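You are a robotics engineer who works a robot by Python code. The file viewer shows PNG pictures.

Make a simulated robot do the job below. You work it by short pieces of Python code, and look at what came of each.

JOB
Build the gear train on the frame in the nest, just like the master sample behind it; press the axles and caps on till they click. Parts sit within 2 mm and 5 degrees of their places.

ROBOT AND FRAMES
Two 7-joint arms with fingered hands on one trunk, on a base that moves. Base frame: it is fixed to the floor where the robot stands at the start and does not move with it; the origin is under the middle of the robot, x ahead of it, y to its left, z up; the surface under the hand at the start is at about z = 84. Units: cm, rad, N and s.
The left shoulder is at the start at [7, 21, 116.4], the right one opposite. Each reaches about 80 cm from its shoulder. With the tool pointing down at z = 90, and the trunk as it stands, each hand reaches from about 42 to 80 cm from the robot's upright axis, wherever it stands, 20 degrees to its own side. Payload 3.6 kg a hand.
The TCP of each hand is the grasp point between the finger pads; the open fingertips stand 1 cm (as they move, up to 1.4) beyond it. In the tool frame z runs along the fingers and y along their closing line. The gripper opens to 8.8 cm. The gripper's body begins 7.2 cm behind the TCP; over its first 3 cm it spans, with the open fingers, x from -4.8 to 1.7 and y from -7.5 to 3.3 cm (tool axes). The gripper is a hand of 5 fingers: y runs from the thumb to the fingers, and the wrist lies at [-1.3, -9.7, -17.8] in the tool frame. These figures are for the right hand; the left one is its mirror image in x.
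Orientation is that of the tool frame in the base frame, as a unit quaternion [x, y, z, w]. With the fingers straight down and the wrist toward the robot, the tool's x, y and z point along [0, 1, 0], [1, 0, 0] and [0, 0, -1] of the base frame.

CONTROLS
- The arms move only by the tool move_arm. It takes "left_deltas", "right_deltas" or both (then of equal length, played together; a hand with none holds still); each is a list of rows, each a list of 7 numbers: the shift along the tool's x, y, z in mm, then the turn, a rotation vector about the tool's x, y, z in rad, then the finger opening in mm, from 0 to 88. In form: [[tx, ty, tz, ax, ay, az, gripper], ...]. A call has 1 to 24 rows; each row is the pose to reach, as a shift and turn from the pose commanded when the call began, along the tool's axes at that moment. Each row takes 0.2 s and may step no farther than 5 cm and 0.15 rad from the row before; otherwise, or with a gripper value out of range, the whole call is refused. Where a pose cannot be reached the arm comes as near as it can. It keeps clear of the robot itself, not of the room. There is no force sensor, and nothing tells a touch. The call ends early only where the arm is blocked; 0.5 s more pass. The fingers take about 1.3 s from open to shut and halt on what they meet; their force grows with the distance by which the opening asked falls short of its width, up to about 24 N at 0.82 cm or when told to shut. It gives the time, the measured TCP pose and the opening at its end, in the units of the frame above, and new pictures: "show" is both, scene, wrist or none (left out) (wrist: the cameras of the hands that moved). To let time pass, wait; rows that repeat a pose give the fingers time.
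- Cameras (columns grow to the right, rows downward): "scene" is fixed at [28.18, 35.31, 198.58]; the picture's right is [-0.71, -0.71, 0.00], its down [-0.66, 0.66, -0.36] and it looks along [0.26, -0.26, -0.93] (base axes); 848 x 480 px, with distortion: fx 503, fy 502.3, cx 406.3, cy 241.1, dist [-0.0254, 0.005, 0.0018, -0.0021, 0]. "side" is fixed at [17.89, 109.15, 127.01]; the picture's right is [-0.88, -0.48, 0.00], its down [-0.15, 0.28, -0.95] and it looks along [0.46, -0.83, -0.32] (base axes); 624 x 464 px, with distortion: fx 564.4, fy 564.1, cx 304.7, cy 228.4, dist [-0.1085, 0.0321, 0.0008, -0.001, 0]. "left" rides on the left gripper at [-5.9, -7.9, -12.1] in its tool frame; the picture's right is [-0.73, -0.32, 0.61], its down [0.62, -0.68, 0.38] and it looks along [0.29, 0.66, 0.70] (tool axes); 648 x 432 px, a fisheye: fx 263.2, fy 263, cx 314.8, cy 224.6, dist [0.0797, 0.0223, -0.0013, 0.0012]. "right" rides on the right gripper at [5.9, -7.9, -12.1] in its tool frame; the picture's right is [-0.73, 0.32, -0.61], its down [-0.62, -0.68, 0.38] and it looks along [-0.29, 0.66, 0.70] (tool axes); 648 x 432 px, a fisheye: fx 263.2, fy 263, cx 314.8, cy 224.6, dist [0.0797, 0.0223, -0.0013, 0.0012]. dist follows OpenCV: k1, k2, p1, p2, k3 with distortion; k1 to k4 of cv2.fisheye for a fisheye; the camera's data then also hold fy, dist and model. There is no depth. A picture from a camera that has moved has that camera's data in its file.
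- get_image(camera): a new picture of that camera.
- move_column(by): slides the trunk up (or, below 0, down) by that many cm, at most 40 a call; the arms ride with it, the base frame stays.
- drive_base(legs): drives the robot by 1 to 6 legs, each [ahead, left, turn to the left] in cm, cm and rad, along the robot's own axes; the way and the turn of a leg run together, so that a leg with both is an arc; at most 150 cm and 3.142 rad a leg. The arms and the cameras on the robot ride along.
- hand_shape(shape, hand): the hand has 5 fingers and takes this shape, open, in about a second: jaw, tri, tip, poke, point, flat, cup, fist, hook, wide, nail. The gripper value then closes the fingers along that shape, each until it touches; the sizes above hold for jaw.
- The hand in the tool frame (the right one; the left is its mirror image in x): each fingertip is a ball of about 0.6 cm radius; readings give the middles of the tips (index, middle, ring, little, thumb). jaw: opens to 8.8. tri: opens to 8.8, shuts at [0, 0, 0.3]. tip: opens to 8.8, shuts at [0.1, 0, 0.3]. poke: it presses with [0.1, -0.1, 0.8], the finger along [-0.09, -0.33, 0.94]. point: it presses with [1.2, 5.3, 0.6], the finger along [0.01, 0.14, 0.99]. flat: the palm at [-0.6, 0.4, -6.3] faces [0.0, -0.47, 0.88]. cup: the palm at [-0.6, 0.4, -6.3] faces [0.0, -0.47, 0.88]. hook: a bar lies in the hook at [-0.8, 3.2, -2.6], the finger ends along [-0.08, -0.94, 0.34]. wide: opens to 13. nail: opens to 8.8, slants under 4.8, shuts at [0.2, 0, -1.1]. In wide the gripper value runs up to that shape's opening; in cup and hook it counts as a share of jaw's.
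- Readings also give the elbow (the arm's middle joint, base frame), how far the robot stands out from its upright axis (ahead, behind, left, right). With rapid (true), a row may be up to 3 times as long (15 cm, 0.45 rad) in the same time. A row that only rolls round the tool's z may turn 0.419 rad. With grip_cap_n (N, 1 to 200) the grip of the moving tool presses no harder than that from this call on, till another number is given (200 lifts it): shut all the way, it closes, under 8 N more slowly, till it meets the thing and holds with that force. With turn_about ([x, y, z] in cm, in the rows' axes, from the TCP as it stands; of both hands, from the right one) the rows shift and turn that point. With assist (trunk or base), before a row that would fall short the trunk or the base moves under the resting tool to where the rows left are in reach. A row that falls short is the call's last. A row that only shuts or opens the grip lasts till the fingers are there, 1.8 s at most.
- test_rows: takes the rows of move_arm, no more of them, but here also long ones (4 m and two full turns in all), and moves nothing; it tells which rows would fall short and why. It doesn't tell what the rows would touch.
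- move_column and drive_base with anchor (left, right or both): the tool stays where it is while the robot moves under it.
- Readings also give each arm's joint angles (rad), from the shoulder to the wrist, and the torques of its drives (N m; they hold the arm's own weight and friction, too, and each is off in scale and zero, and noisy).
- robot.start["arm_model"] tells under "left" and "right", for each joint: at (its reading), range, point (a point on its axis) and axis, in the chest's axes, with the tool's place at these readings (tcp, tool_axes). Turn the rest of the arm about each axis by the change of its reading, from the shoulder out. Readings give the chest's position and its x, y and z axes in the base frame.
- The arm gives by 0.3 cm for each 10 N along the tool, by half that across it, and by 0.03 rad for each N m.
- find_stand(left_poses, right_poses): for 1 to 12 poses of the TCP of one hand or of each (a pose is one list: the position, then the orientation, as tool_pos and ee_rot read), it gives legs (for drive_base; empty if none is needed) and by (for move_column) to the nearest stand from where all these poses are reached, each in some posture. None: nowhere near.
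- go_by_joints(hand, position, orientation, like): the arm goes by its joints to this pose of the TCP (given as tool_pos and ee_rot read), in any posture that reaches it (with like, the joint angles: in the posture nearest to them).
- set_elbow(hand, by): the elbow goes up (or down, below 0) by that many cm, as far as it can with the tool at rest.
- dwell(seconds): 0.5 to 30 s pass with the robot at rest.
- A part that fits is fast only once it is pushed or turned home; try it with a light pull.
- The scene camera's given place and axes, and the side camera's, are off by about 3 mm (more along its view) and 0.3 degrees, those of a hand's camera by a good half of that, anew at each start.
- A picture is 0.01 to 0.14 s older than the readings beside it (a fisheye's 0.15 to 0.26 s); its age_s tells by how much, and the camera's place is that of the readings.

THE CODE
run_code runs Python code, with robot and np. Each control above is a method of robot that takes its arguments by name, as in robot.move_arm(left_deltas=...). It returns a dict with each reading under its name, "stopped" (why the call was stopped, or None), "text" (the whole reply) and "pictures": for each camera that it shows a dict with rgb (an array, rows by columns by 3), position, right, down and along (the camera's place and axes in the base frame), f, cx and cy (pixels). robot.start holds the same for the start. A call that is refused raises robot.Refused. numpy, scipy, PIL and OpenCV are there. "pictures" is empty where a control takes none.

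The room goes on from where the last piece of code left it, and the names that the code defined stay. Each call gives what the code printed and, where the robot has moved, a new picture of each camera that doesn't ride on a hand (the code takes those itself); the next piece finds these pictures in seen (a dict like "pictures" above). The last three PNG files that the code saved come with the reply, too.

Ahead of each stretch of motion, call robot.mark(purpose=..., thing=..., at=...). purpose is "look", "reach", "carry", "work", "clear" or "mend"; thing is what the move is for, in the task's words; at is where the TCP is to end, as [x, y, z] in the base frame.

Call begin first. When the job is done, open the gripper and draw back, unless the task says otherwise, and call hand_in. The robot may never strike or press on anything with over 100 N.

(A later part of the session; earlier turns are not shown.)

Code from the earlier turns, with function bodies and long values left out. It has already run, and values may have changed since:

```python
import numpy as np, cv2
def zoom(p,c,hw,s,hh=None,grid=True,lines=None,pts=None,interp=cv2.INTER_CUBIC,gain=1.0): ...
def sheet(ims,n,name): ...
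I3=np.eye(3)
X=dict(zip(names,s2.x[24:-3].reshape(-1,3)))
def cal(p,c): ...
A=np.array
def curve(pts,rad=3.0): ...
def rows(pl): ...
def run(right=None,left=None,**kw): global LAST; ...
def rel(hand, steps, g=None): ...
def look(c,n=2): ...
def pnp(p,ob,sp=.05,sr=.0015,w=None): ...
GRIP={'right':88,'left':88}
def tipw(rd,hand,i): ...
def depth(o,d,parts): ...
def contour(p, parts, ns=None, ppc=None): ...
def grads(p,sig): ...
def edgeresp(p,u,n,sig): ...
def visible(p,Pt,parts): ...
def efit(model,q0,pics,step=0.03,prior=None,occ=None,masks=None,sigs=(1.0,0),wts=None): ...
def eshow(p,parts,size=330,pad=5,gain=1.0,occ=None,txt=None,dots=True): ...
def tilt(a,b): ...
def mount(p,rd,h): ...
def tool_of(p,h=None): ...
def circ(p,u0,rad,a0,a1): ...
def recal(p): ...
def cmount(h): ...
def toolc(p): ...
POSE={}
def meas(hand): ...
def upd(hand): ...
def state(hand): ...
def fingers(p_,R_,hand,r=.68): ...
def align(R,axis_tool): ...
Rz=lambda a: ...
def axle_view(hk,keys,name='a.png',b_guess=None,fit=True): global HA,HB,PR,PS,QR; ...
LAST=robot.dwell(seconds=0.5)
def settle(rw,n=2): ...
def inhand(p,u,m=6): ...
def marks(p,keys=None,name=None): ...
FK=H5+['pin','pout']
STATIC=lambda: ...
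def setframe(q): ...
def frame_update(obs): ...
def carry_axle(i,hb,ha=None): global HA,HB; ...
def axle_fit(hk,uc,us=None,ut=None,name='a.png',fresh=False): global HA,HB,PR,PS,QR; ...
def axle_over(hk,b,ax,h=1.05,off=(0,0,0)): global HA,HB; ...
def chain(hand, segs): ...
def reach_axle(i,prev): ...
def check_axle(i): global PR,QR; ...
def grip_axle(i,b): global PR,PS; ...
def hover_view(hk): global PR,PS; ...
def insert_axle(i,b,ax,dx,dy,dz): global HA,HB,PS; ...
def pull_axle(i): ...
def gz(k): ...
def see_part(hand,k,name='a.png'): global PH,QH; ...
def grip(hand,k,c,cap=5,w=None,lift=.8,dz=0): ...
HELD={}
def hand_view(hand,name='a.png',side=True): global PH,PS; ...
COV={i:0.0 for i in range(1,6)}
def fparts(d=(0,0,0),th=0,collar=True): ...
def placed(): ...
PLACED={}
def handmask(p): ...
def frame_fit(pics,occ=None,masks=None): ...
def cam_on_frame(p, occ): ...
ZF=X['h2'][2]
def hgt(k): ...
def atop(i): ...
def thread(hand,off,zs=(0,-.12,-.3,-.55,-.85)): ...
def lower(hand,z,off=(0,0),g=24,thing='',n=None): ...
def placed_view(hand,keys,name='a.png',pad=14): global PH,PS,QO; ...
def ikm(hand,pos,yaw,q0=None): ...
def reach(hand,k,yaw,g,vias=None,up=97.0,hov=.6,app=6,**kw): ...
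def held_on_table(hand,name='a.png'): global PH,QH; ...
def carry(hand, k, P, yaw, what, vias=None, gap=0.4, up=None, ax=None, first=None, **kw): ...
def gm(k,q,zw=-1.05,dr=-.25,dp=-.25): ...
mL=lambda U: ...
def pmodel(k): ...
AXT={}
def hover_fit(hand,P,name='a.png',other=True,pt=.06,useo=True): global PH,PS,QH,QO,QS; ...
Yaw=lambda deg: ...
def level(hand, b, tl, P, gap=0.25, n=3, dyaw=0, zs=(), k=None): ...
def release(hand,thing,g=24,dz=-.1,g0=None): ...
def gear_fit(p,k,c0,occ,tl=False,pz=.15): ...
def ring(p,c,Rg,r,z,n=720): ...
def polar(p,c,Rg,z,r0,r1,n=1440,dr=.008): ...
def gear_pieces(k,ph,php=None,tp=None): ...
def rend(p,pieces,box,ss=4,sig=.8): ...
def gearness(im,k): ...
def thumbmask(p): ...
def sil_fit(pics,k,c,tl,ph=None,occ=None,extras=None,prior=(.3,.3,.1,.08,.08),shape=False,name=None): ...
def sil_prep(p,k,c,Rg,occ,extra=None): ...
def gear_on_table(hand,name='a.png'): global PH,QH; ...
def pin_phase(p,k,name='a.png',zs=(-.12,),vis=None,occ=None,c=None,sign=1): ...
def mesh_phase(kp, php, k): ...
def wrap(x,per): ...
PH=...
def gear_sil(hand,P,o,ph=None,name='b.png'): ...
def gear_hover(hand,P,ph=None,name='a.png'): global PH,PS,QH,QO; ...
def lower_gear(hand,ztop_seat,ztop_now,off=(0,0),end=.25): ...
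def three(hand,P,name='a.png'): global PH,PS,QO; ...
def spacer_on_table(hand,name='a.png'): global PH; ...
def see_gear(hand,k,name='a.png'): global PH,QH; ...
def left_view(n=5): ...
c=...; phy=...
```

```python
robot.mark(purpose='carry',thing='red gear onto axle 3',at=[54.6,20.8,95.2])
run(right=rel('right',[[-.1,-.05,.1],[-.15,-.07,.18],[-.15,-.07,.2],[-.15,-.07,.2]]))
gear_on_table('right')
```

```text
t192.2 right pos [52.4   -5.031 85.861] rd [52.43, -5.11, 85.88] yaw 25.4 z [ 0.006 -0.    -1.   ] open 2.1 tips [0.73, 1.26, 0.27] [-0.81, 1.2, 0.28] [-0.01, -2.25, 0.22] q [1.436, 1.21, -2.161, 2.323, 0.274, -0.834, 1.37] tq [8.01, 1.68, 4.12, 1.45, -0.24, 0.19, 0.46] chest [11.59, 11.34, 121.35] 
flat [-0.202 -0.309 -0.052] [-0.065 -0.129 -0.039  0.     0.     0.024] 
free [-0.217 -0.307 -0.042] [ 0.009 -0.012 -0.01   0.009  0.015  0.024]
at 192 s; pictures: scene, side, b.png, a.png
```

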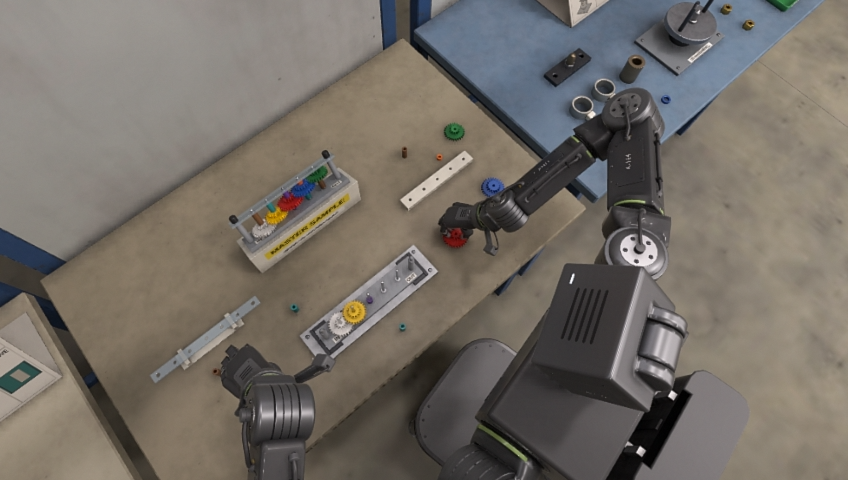

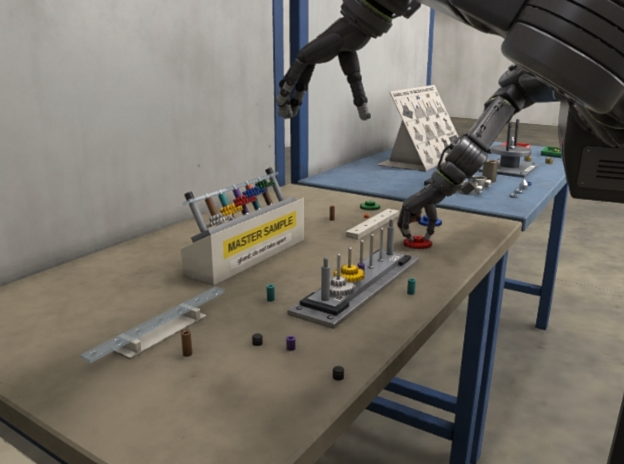

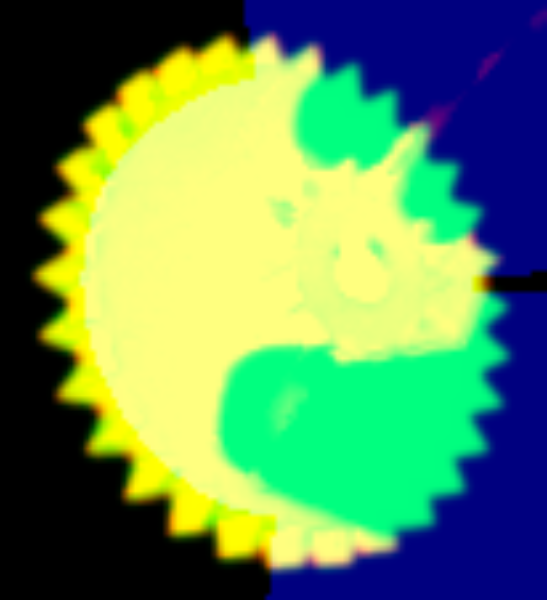

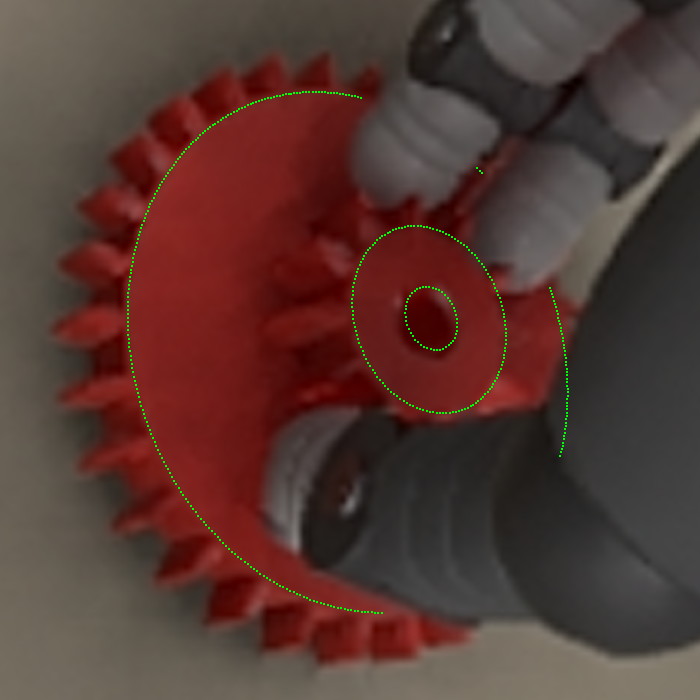

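```python
yaw0=25.4; ph0=.024
w,per=mesh_phase('yel',phy,'red'); yaw=28+np.degrees(wrap(w-ph0-np.radians(28-yaw0),per)); print(yaw)
if carry('right','red',atop(3),yaw,'red gear onto axle 3',vias=[[55.5,3]],first=93.5,gap=.45,v0=.6,acc=.7):
    o=gear_hover('right',atop(3)); print('phase err',np.degrees(wrap(o[-1][1][5]-w,per)))
```

```text
28.173407516596242
16 rows
t196.2 right pos [54.907 21.306 95.142] rd [54.95, 21.3, 95.09] yaw 28.0 z [-0.004 -0.003 -1.   ] open 1.98 tips [0.73, 1.1, 0.26] [-0.81, 1.2, 0.28] [-0.08, -2.32, 0.38] q [1.613, 0.318, -1.89, 2.037, 0.789, -1.213, 1.583] tq [13.79, 1.07, 6.02, -0.2, -0.36, 0.12, 0.44] chest [11.78, 11.41, 121.49] 
 cam on frame [-0.116 -0.04   0.032]
 pnp left [ 0.038  0.01   0.02  -0.078 -0.071 -0.071] rms 0.05 5
 cam on frame [-0.005  0.011 -0.001]
sil 1 [ 0.203 -0.116 -0.161  0.008  0.03   0.081] bottom-rod [0.187 0.065 0.26 ]
sil 2 [ 0.172 -0.121 -0.101  0.012  0.035  0.08 ] bottom-rod [0.148 0.068 0.319]
sil 3 [ 0.188 -0.159 -0.144  0.044  0.051  0.087] bottom-rod [0.136 0.087 0.279]
phase err 0.8211654287374918
at 196 s; pictures: scene, side, a.png
```

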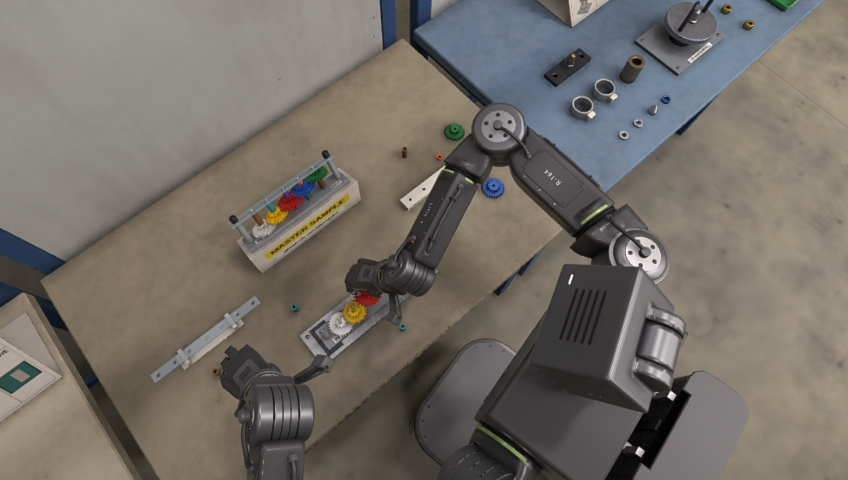

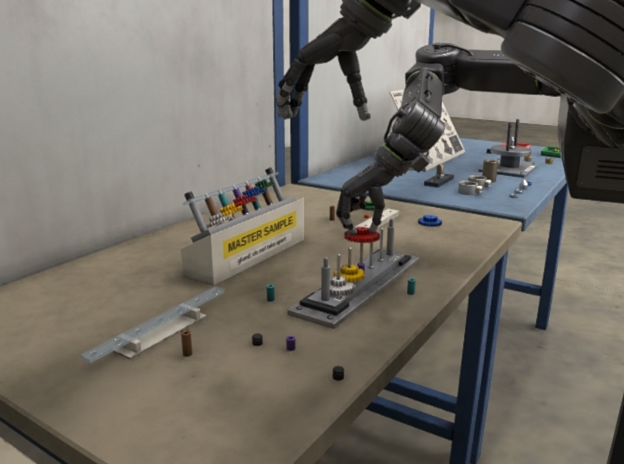

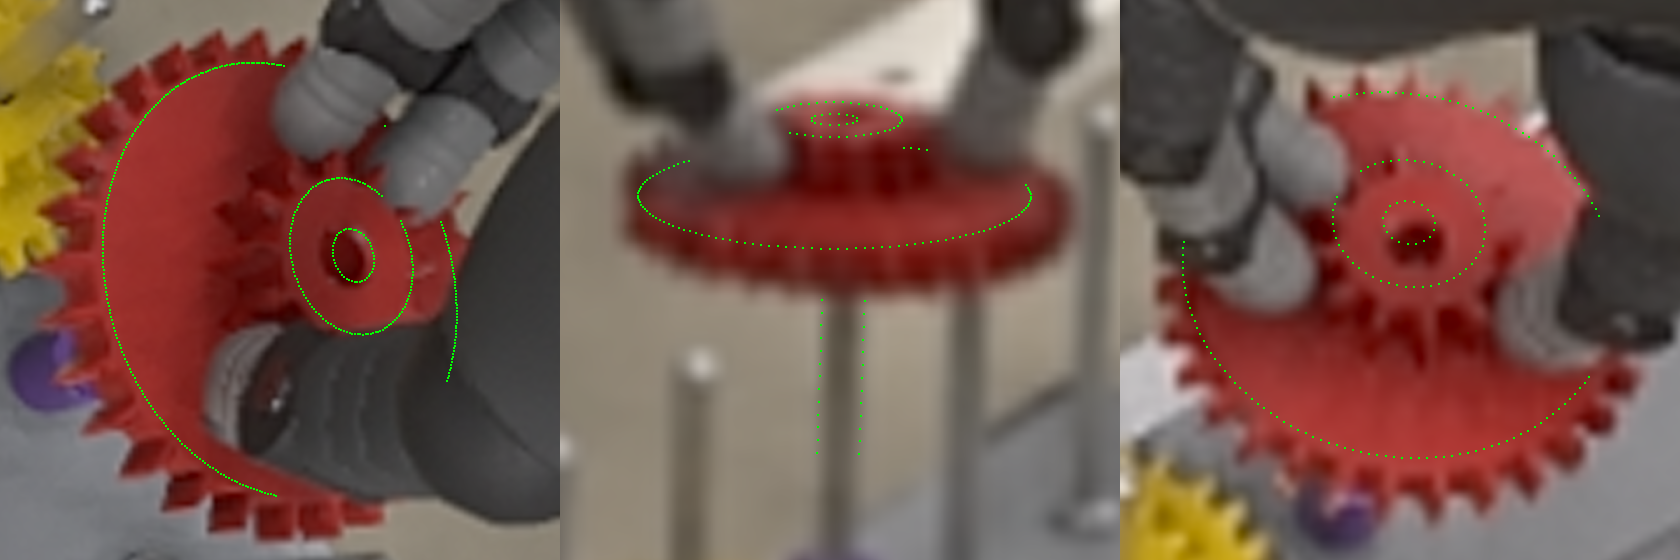

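```python
osil=o
HELD['right']=('red',A([-.33,-.27,.0])); AXT['right']=A([0,0,-1.])
o=hover_fit('right',atop(3))
```

```text
cam on frame [-0.116 -0.04   0.033]
 pnp left [ 0.039  0.01   0.02  -0.078 -0.07  -0.071] rms 0.05 5
 cam on frame [-0.005  0.01  -0.   ]
hand q [-0.035 -0.021 -0.055  0.034 -0.03 ] bottom-rod top [0.144 0.124 0.325] top in tool [-0.333 -0.31   0.055]
hand+side q [-0.096 -0.018  0.037  0.026 -0.024] bottom-rod top [0.071 0.112 0.416] top in tool [-0.3   -0.363 -0.037]
all q [-0.192  0.042  0.071 -0.018 -0.056] bottom-rod top [0.032 0.093 0.452] top in tool [-0.203 -0.42  -0.07 ]
at 196 s; pictures: a.png
```

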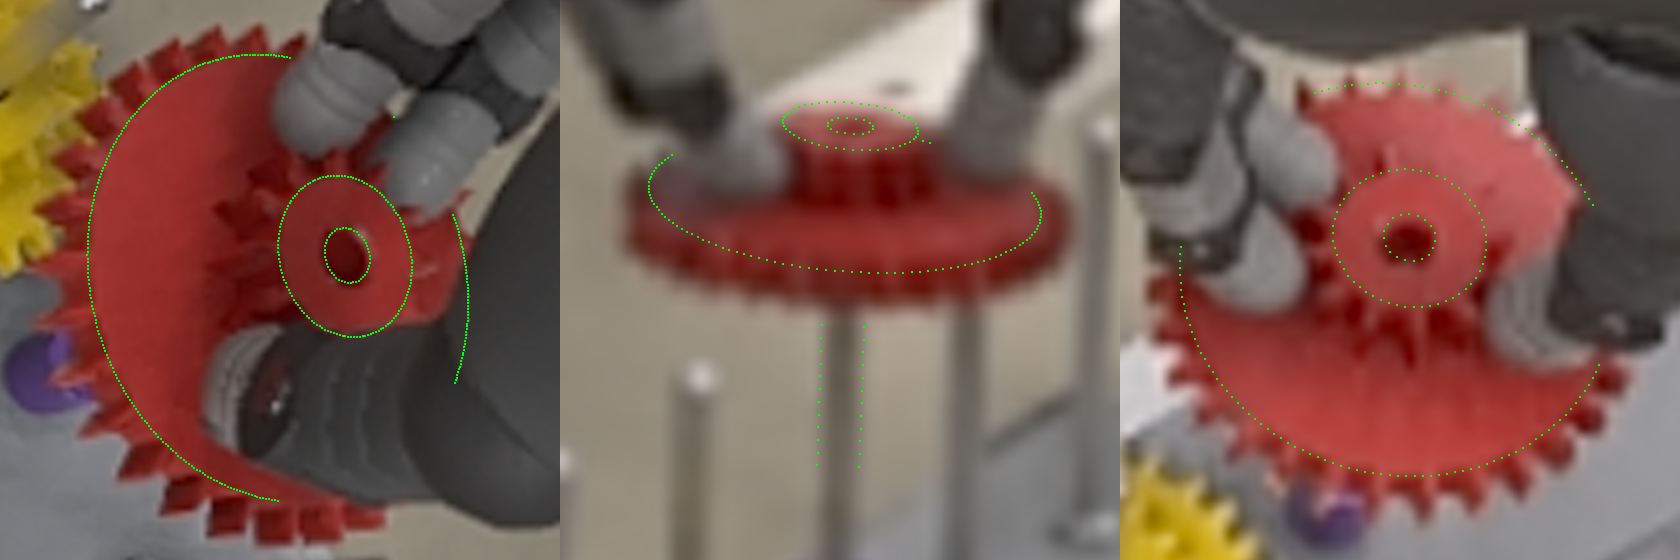

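```python
HELD['right']=('red',A([-.3,-.35,-.02]))
thread('right',[.07,.10],zs=(-.05,-.22,-.42,-.7,-1.05))
o=hover_fit('right',atop(3))
```

```text
t197.7 right pos [54.647 21.122 94.549] rd [54.65, 21.13, 94.56] yaw 28.1 z [-0.002 -0.    -1.   ] open 2.08 tips [0.73, 1.1, 0.26] [-0.81, 1.21, 0.19] [-0.08, -2.32, 0.38] q [1.597, 0.321, -1.897, 2.035, 0.768, -1.21, 1.587] tq [8.16, 0.34, 0.41, -0.28, 1.08, 0.04, 0.33] chest [11.68, 11.44, 121.39] 
 cam on frame [ 0.067 -0.104 -0.046]
 pnp left [ 0.044  0.018 -0.009  0.163 -0.115  0.14 ] rms 0.06 5
 cam on frame [ 0.02  -0.048  0.019]
hand q [ 0.004 -0.036 -0.002  0.007 -0.062] bottom-rod top [ 0.105 -0.208 -0.314] top in tool [-0.334 -0.364 -0.018]
hand+side q [-0.117 -0.031  0.176 -0.004 -0.044] bottom-rod top [-0.047 -0.224 -0.138] top in tool [-0.273 -0.468 -0.196]
all q [-0.112 -0.023  0.173 -0.014 -0.038] bottom-rod top [-0.054 -0.233 -0.142] top in tool [-0.268 -0.46  -0.193]
at 198 s; pictures: scene, side, a.png
```

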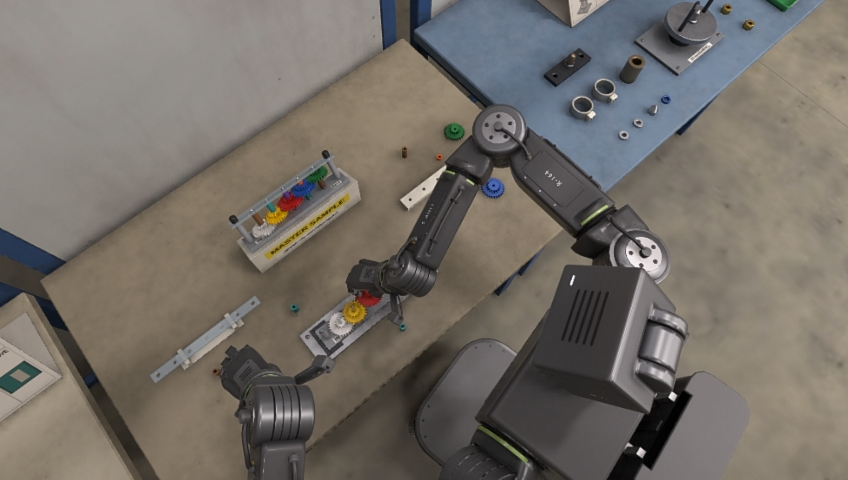

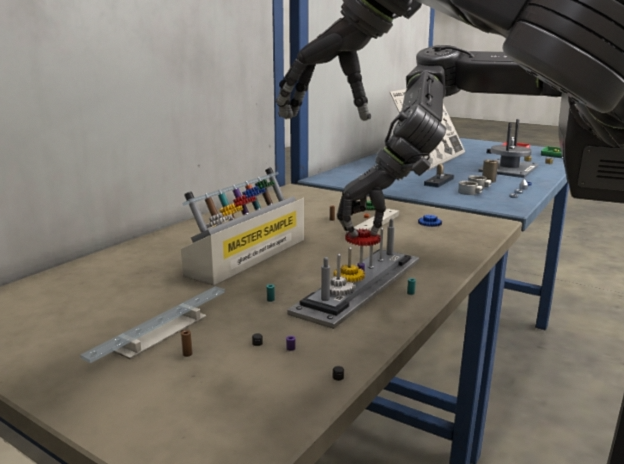

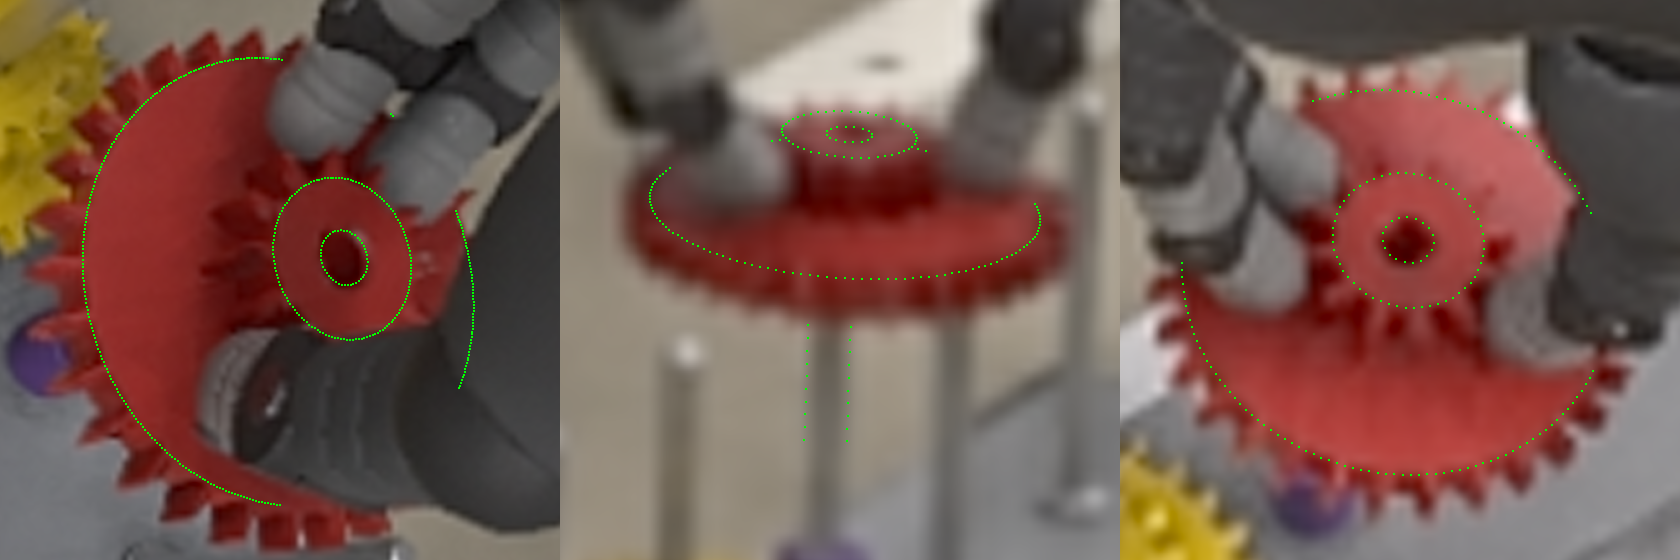

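```python
robot.mark(purpose='mend',thing='red gear onto axle 3',at=[54.85,21.28,94.95])
HELD['right']=('red',A([-.27,-.44,-.15]))
run(right=settle(rel('right',[[0,0,.4],[.01,.03,.75],[.03,.1,.85]]),2))
o=hover_fit('right',atop(3))
```

```text
t198.8 right pos [54.772 21.193 95.007] rd [54.74, 21.19, 95.03] yaw 27.9 z [-0.004 -0.001 -1.   ] open 2.0 tips [0.73, 1.1, 0.26] [-0.76, 1.24, 0.38] [-0.01, -2.07, 0.26] q [1.604, 0.323, -1.888, 2.04, 0.782, -1.216, 1.581] tq [13.63, 0.16, 5.97, -0.63, -0.25, 0.15, 0.42] chest [11.66, 11.46, 121.41] 
 cam on frame [-0.07  -0.159 -0.133]
 pnp left [ 0.006  0.097  0.036  0.126  0.093 -0.106] rms 0.08 5
 cam on frame [0.002 0.028 0.027]
hand q [ 0.127 -0.076  0.007  0.002 -0.005] bottom-rod top [ 0.042 -0.249  0.184] top in tool [-0.397 -0.364 -0.157]
hand+side q [ 0.096 -0.078  0.063  0.01  -0.007] bottom-rod top [ 0.016 -0.236  0.239] top in tool [-0.384 -0.392 -0.213]
all q [ 0.091 -0.051  0.048 -0.022 -0.007] bottom-rod top [ 0.01  -0.266  0.225] top in tool [-0.358 -0.384 -0.199]
at 199 s; pictures: scene, side, a.png
```

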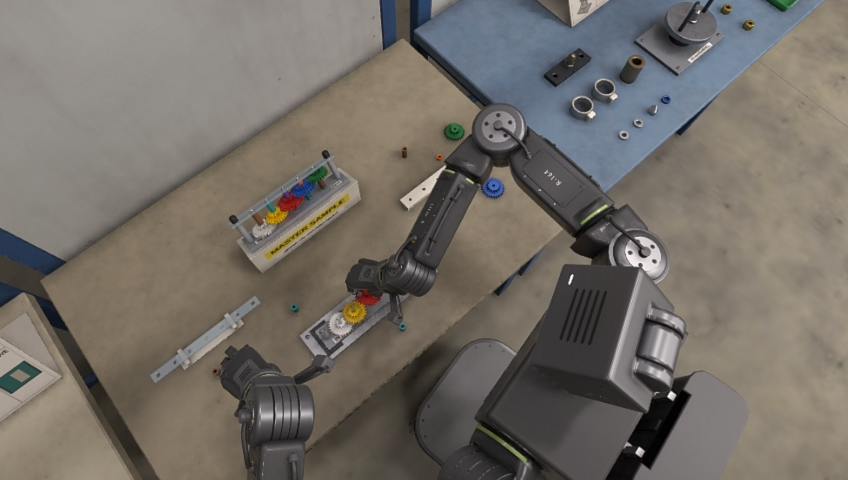

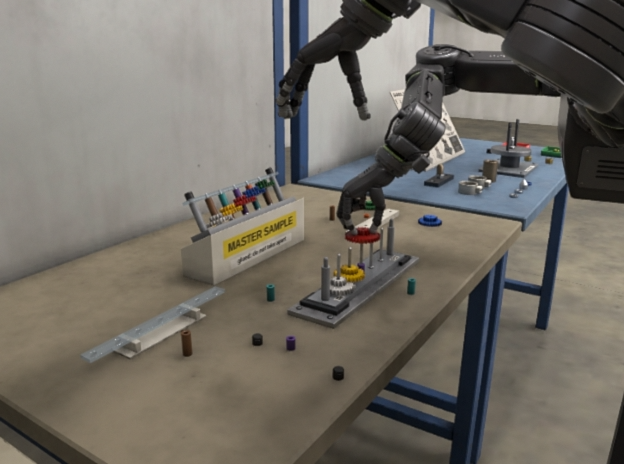

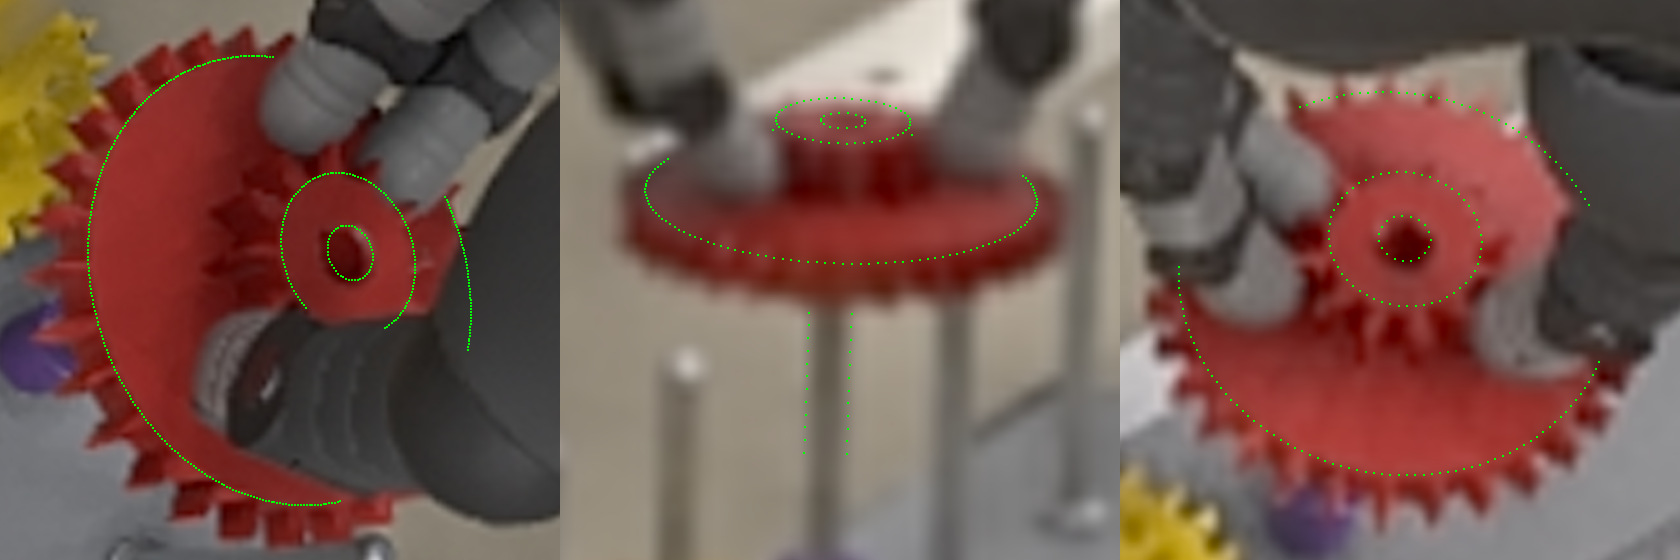

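```python
HELD['right']=('red',A([-.37,-.385,-.2]))
run(right=settle(rel('right',[[-.015,.15,0],[-.02,.24,-.08]]),2))
o=hover_fit('right',atop(3))
```

```text
t199.7 right pos [54.818 21.536 94.953] rd [54.87, 21.47, 94.98] yaw 27.9 z [-0.005 -0.002 -1.   ] open 2.01 tips [0.73, 1.1, 0.26] [-0.76, 1.24, 0.38] [-0.01, -2.07, 0.26] q [1.6, 0.312, -1.885, 2.032, 0.784, -1.218, 1.581] tq [13.7, 0.18, 5.86, -0.45, -0.39, 0.05, 0.48] chest [11.67, 11.46, 121.42] 
 cam on frame [-0.005 -0.245 -0.066]
 pnp left [ 0.01   0.099  0.042  0.124  0.096 -0.077] rms 0.08 5
 cam on frame [0.009 0.019 0.013]
hand q [ 0.008 -0.019 -0.013  0.007 -0.005] bottom-rod top [0.076 0.053 0.225] top in tool [-0.391 -0.386 -0.187]
hand+side q [ 0.007 -0.022 -0.022  0.011 -0.015] bottom-rod top [0.094 0.058 0.216] top in tool [-0.393 -0.389 -0.178]
all q [-0.042 -0.022 -0.038  0.014 -0.029] bottom-rod top [0.069 0.063 0.201] top in tool [-0.37  -0.432 -0.162]
at 200 s; pictures: scene, side, a.png
```

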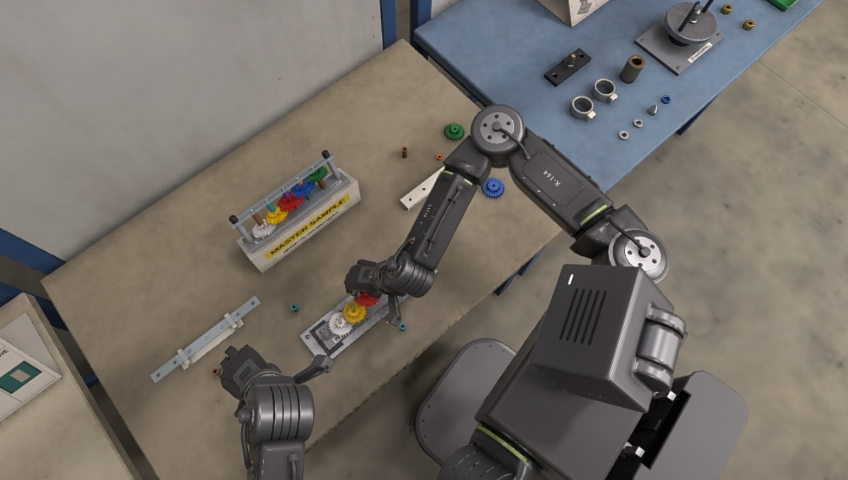

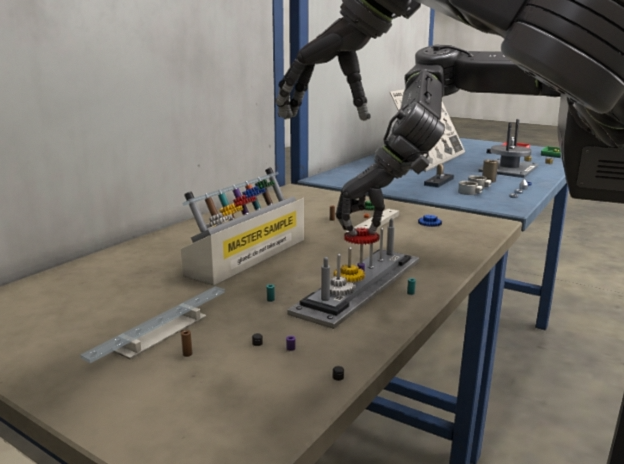

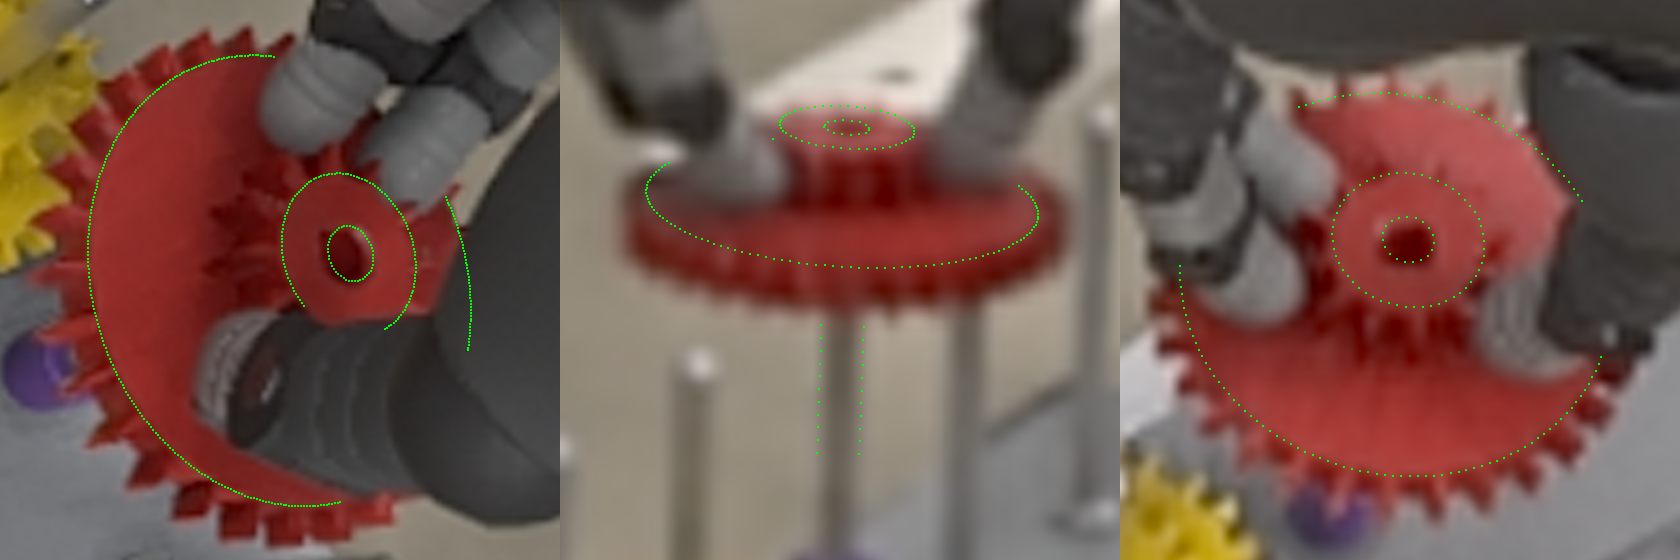

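```python
robot.mark(purpose='carry',thing='red gear onto axle 3',at=[54.8,21.45,90.2])
thread('right',[.03,.0],zs=(-.12,-.26,-.42,-.62))
o=hover_fit('right',atop(3))
```

```text
t201.1 right pos [54.77  21.488 94.216] rd [54.72, 21.58, 94.24] yaw 28.0 z [-0.003 -0.003 -1.   ] open 2.01 tips [0.73, 1.1, 0.26] [-0.76, 1.24, 0.38] [-0.01, -2.07, 0.26] q [1.585, 0.311, -1.894, 2.025, 0.763, -1.215, 1.587] tq [13.01, 0.28, 5.68, -0.68, -0.37, 0.11, 0.43] chest [11.67, 11.46, 121.42] 
 cam on frame [-0.064 -0.143  0.018]
 pnp left [ 0.008  0.092  0.039  0.131  0.079 -0.094] rms 0.05 5
 cam on frame [-0.022  0.02   0.066]
hand q [ 0.01  -0.017 -0.012 -0.01  -0.004] bottom-rod top [ 0.037 -0.025 -0.424] top in tool [-0.39  -0.384 -0.188]
hand+side q [ 0.042 -0.005 -0.068 -0.023 -0.01 ] bottom-rod top [ 0.08  -0.036 -0.48 ] top in tool [-0.394 -0.35  -0.132]
all q [-0.021 -0.02  -0.061 -0.01  -0.019] bottom-rod top [ 0.032 -0.028 -0.473] top in tool [-0.378 -0.413 -0.139]
at 201 s; pictures: scene, side, a.png
```

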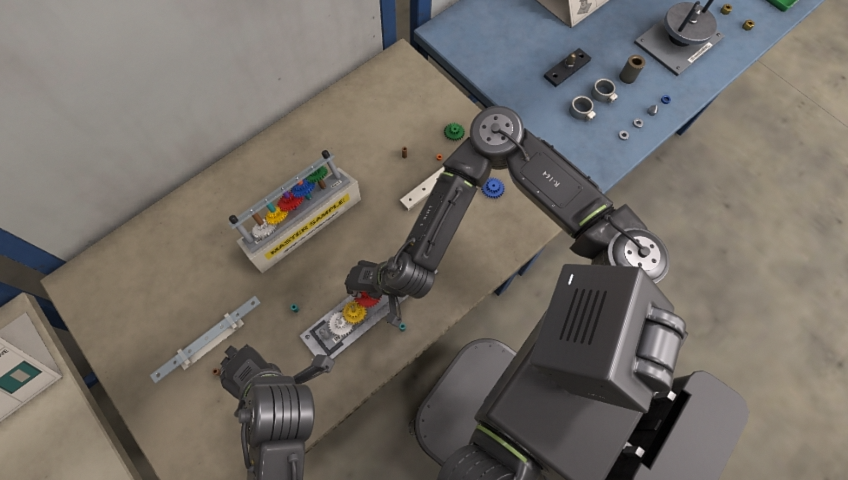

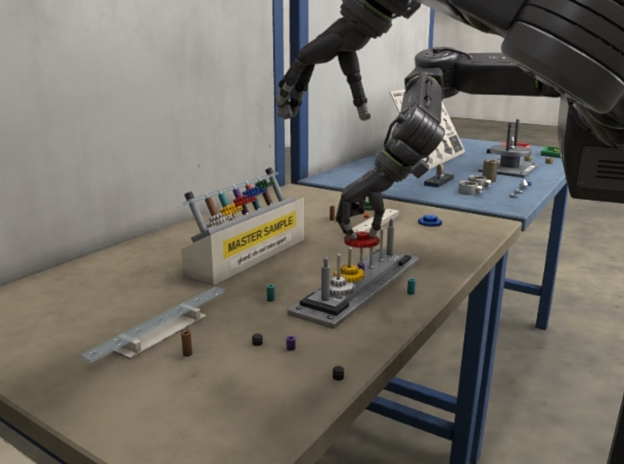

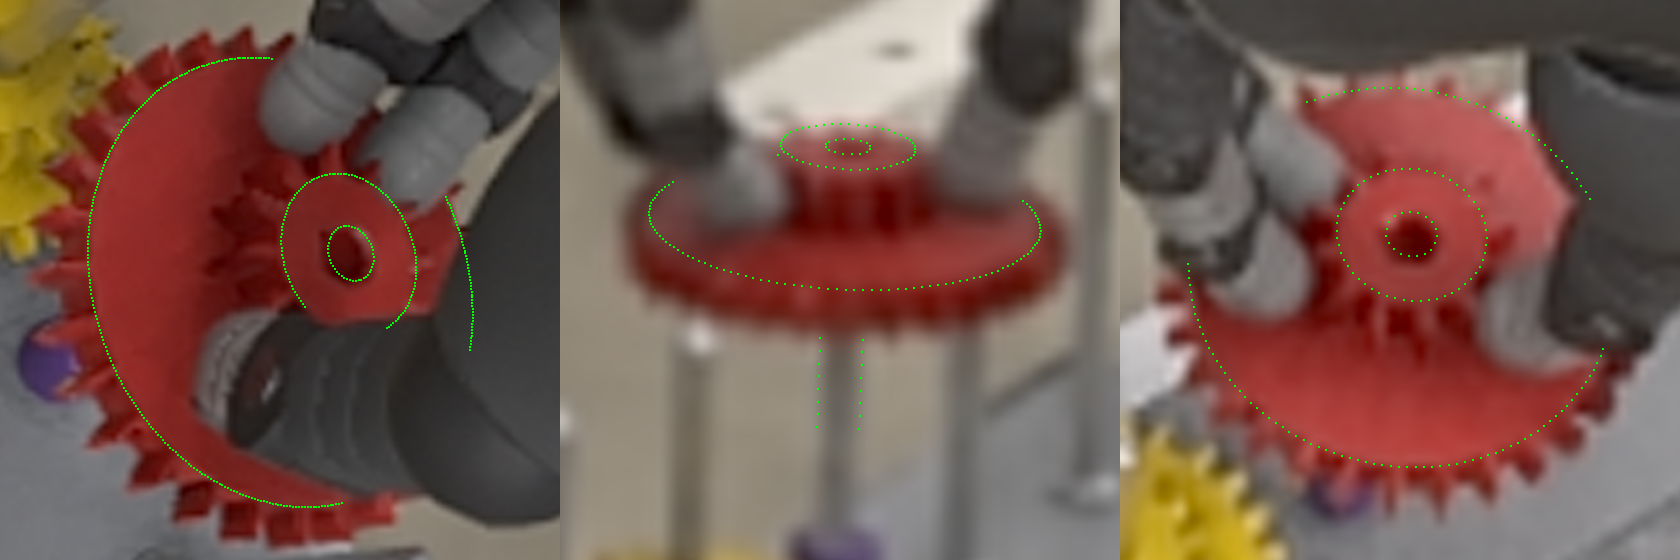

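```python
def phase_now(hand,o):
    k=HELD[hand][0]; q,b=o['all']; c=b+tilt(q[3],q[4])@A([0,0,1.8]); p_,R_=toolc(QH)
    c2,q2=sil_fit([QH],k,c,q[3:5],occ=fingers(p_,R_,hand),prior=(.2,.2,.05,.03,.03)); return q2[5]
def lower_gear(hand,ztop_seat,o,off=(0,0),end=.25,dyaw=0):
    q,b=o['all']; p_,R_=meas(hand); D_=ztop_seat+end-(b[2]+1.8); slow=min(1.0,-D_); n=max(1,int(np.ceil((-D_-slow)/.85)))
    f=(lambda x:.55*x+.45*x*x*(3-2*x))(np.arange(1,n+1)/n); zs=(list(f*(D_+slow)) if -D_-slow>.05 else [])+[D_+slow*x for x in(.68,.42,.19,0)]
    out=[]
    for j,z in enumerate(zs):
        s=min(1,(j+1)/2); Ry=Yaw(dyaw*min(1,(j+1)/max(n,2))); out.append((b+Ry@(p_-b)+[-off[0]*s,-off[1]*s,z],Ry@R_,GRIP[hand]))
    run(**{hand:settle(rows(((p_,R_),out)),1)})
e=np.degrees(wrap(phase_now('right',o)-w,per)); print('phase err',e)
lower_gear('right',ZF+.2+1.8+1.8,o,off=(.03,-.03),dyaw=-e if abs(e)>1.2 else 0)
three('right',X['h3']+[0,0,3.5])
```

```text
phase err 2.7739622167261957
t203.1 right pos [54.779 21.393 90.221] rd [54.75, 21.33, 90.32] yaw 25.3 z [-0.006 -0.005 -1.   ] open 2.01 tips [0.73, 1.1, 0.26] [-0.76, 1.24, 0.38] [-0.01, -2.07, 0.26] q [1.506, 0.278, -1.95, 1.969, 0.667, -1.213, 1.66] tq [12.73, -0.29, 5.68, -0.32, -0.43, 0.18, 0.5] chest [11.66, 11.53, 121.53]
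at 203 s; pictures: scene, side, a.png
```

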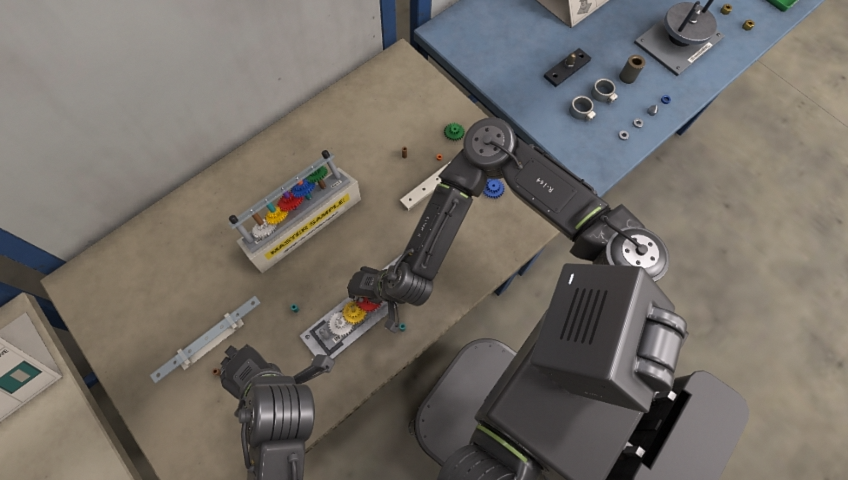

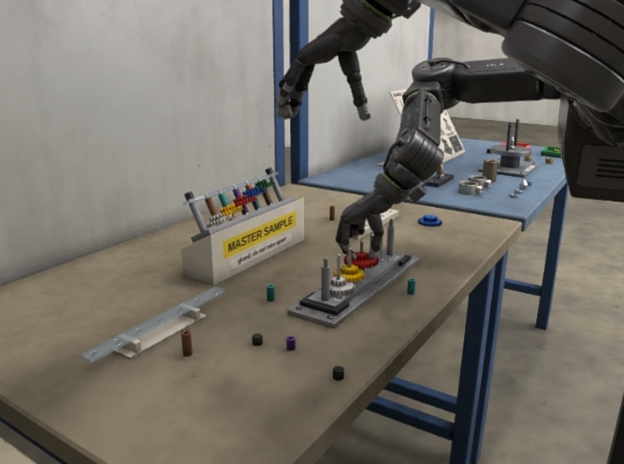

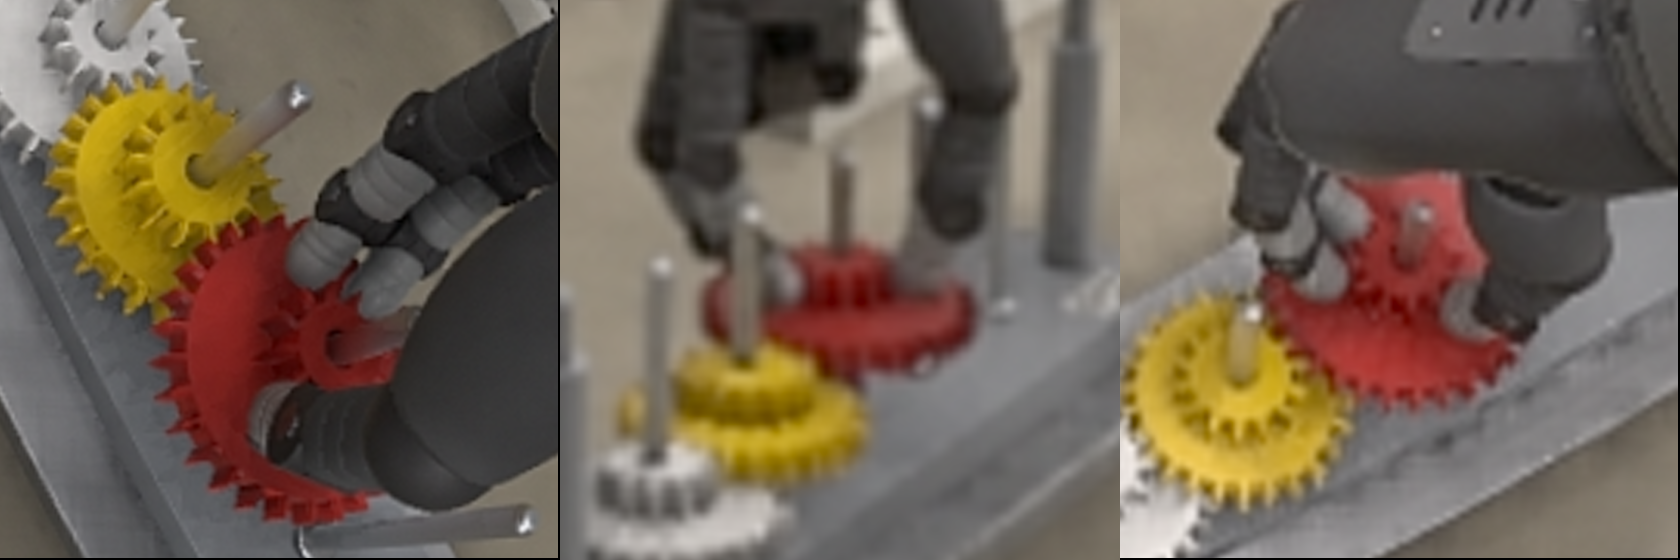

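```python
release('right','red gear on axle 3',g=36,dz=-.03,g0=25)
PLACED['red']=(3,2.0); COV[3]=3.8
placed_view('right',['red'],pad=8,name='b.png')
chest=A(LAST['chest position'])
for k in('teB','teA'):
    for yaw in (15,25,35,45,55,65):
        print(k,yaw,[ 'e%.1f m%.2f j%d'%(lambda r:(r[1],r[2],r[3]+1))(ikm('right',[X[k][0],X[k][1],z],yaw)) for z in (86.3,92,97)])
for k in('teB','teA','puL','brL','c1','c2'):
    for yaw in (15,0,-15,-30,-45):
        print('left',k,yaw,[ 'e%.1f m%.2f j%d'%(lambda r:(r[1],r[2],r[3]+1))(ikm('left',[X[k][0],X[k][1],z],yaw)) for z in (86.3,92,97)])
```

```text
t204.8 right pos [54.761 21.318 90.162] rd [54.77, 21.21, 90.24] yaw 25.3 z [-0.005 -0.004 -1.   ] open 3.6 tips [0.78, 2.42, 0.29] [-0.8, 2.34, 0.29] [-0.03, -2.49, 0.15] q [1.504, 0.278, -1.95, 1.965, 0.665, -1.211, 1.658] tq [13.64, 0.88, 5.63, -0.2, -0.25, 0.08, 0.41] chest [11.66, 11.55, 121.53] 
teB 15 ['e0.0 m0.17 j6', 'e0.0 m0.25 j6', 'e0.0 m0.21 j4']
teB 25 ['e0.0 m0.21 j3', 'e0.0 m0.24 j4', 'e0.0 m0.18 j4']
teB 35 ['e0.0 m0.25 j6', 'e0.0 m0.22 j4', 'e0.0 m0.16 j4']
teB 45 ['e0.0 m0.30 j6', 'e0.0 m0.22 j4', 'e0.0 m0.16 j4']
teB 55 ['e0.0 m0.34 j4', 'e0.0 m0.23 j4', 'e0.0 m0.17 j4']
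teB 65 ['e0.0 m0.36 j4', 'e0.0 m0.26 j4', 'e0.0 m0.20 j4']
teA 15 ['e0.0 m0.20 j2', 'e0.0 m0.23 j2', 'e0.0 m0.24 j2']
teA 25 ['e0.0 m0.25 j2', 'e0.0 m0.29 j2', 'e0.0 m0.30 j2']
teA 35 ['e0.0 m0.29 j2', 'e0.0 m0.31 j2', 'e0.0 m0.34 j2']
teA 45 ['e0.0 m0.31 j2', 'e0.0 m0.34 j2', 'e0.0 m0.37 j2']
teA 55 ['e0.0 m0.32 j2', 'e0.0 m0.36 j2', 'e0.0 m0.38 j2']
teA 65 ['e0.0 m0.31 j2', 'e0.0 m0.36 j2', 'e0.0 m0.39 j2']
left teB 15 ['e0.0 m0.08 j6', 'e0.0 m0.12 j4', 'e0.0 m0.05 j4']
left teB 0 ['e0.0 m0.08 j6', 'e0.0 m0.07 j4', 'e0.0 m0.00 j4']
left teB -15 ['e0.0 m0.16 j4', 'e0.0 m0.05 j4', 'e0.5 m0.00 j4']
left teB -30 ['e0.0 m0.17 j4', 'e0.0 m0.06 j4', 'e0.2 m0.00 j4']
left teB -45 ['e0.0 m0.21 j4', 'e0.0 m0.10 j4', 'e0.0 m0.03 j4']
left teA 15 ['e0.0 m0.42 j6', 'e0.0 m0.37 j6', 'e0.0 m0.32 j6']
left teA 0 ['e0.0 m0.54 j3', 'e0.0 m0.55 j3', 'e0.0 m0.50 j6']
left teA -15 ['e0.0 m0.54 j3', 'e0.0 m0.53 j3', 'e0.0 m0.54 j3']
left teA -30 ['e0.0 m0.48 j3', 'e0.0 m0.51 j3', 'e0.0 m0.54 j3']
left teA -45 ['e0.0 m0.50 j3', 'e0.0 m0.52 j3', 'e0.0 m0.56 j3']
left puL 15 ['e0.0 m0.40 j3', 'e0.0 m0.35 j4', 'e0.0 m0.30 j4']
left puL 0 ['e0.0 m0.40 j3', 'e0.0 m0.36 j3', 'e0.0 m0.34 j4']
left puL -15 ['e0.0 m0.35 j3', 'e0.0 m0.33 j3', 'e0.0 m0.41 j4']
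left puL -30 ['e0.0 m0.37 j3', 'e0.0 m0.52 j3', 'e0.0 m0.50 j4']
left puL -45 ['e0.0 m0.61 j3', 'e0.0 m0.50 j3', 'e0.0 m0.49 j3']
left brL 15 ['e0.0 m0.47 j3', 'e0.0 m0.46 j3', 'e0.0 m0.49 j3']
left brL 0 ['e0.0 m0.46 j3', 'e0.0 m0.51 j3', 'e0.0 m0.54 j3']
left brL -15 ['e0.0 m0.64 j3', 'e0.0 m0.65 j3', 'e0.0 m0.63 j3']
left brL -30 ['e0.0 m0.65 j5', 'e0.0 m0.72 j6', 'e0.0 m0.63 j6']
left brL -45 ['e0.0 m0.44 j5', 'e0.0 m0.47 j5', 'e0.0 m0.48 j6']
left c1 15 ['e0.0 m0.46 j3', 'e0.0 m0.44 j3', 'e0.0 m0.45 j6']
left c1 0 ['e0.0 m0.45 j3', 'e0.0 m0.41 j3', 'e0.0 m0.55 j4']
left c1 -15 ['e0.0 m0.49 j3', 'e0.0 m0.54 j3', 'e0.0 m0.45 j3']
left c1 -30 ['e0.0 m0.62 j3', 'e0.0 m0.50 j3', 'e0.0 m0.50 j3']
left c1 -45 ['e0.0 m0.38 j3', 'e0.0 m0.37 j3', 'e0.0 m0.59 j3']
left c2 15 ['e0.0 m0.24 j4', 'e0.0 m0.13 j4', 'e0.0 m0.06 j4']
left c2 0 ['e0.0 m0.29 j4', 'e0.0 m0.19 j4', 'e0.0 m0.12 j4']
left c2 -15 ['e0.0 m0.30 j3', 'e0.0 m0.26 j4', 'e0.0 m0.20 j4']
left c2 -30 ['e0.0 m0.30 j3', 'e0.0 m0.30 j3', 'e0.0 m0.30 j4']
left c2 -45 ['e0.0 m0.30 j3', 'e0.0 m0.30 j3', 'e0.0 m0.34 j3']
at 205 s; pictures: scene, side, b.png
```

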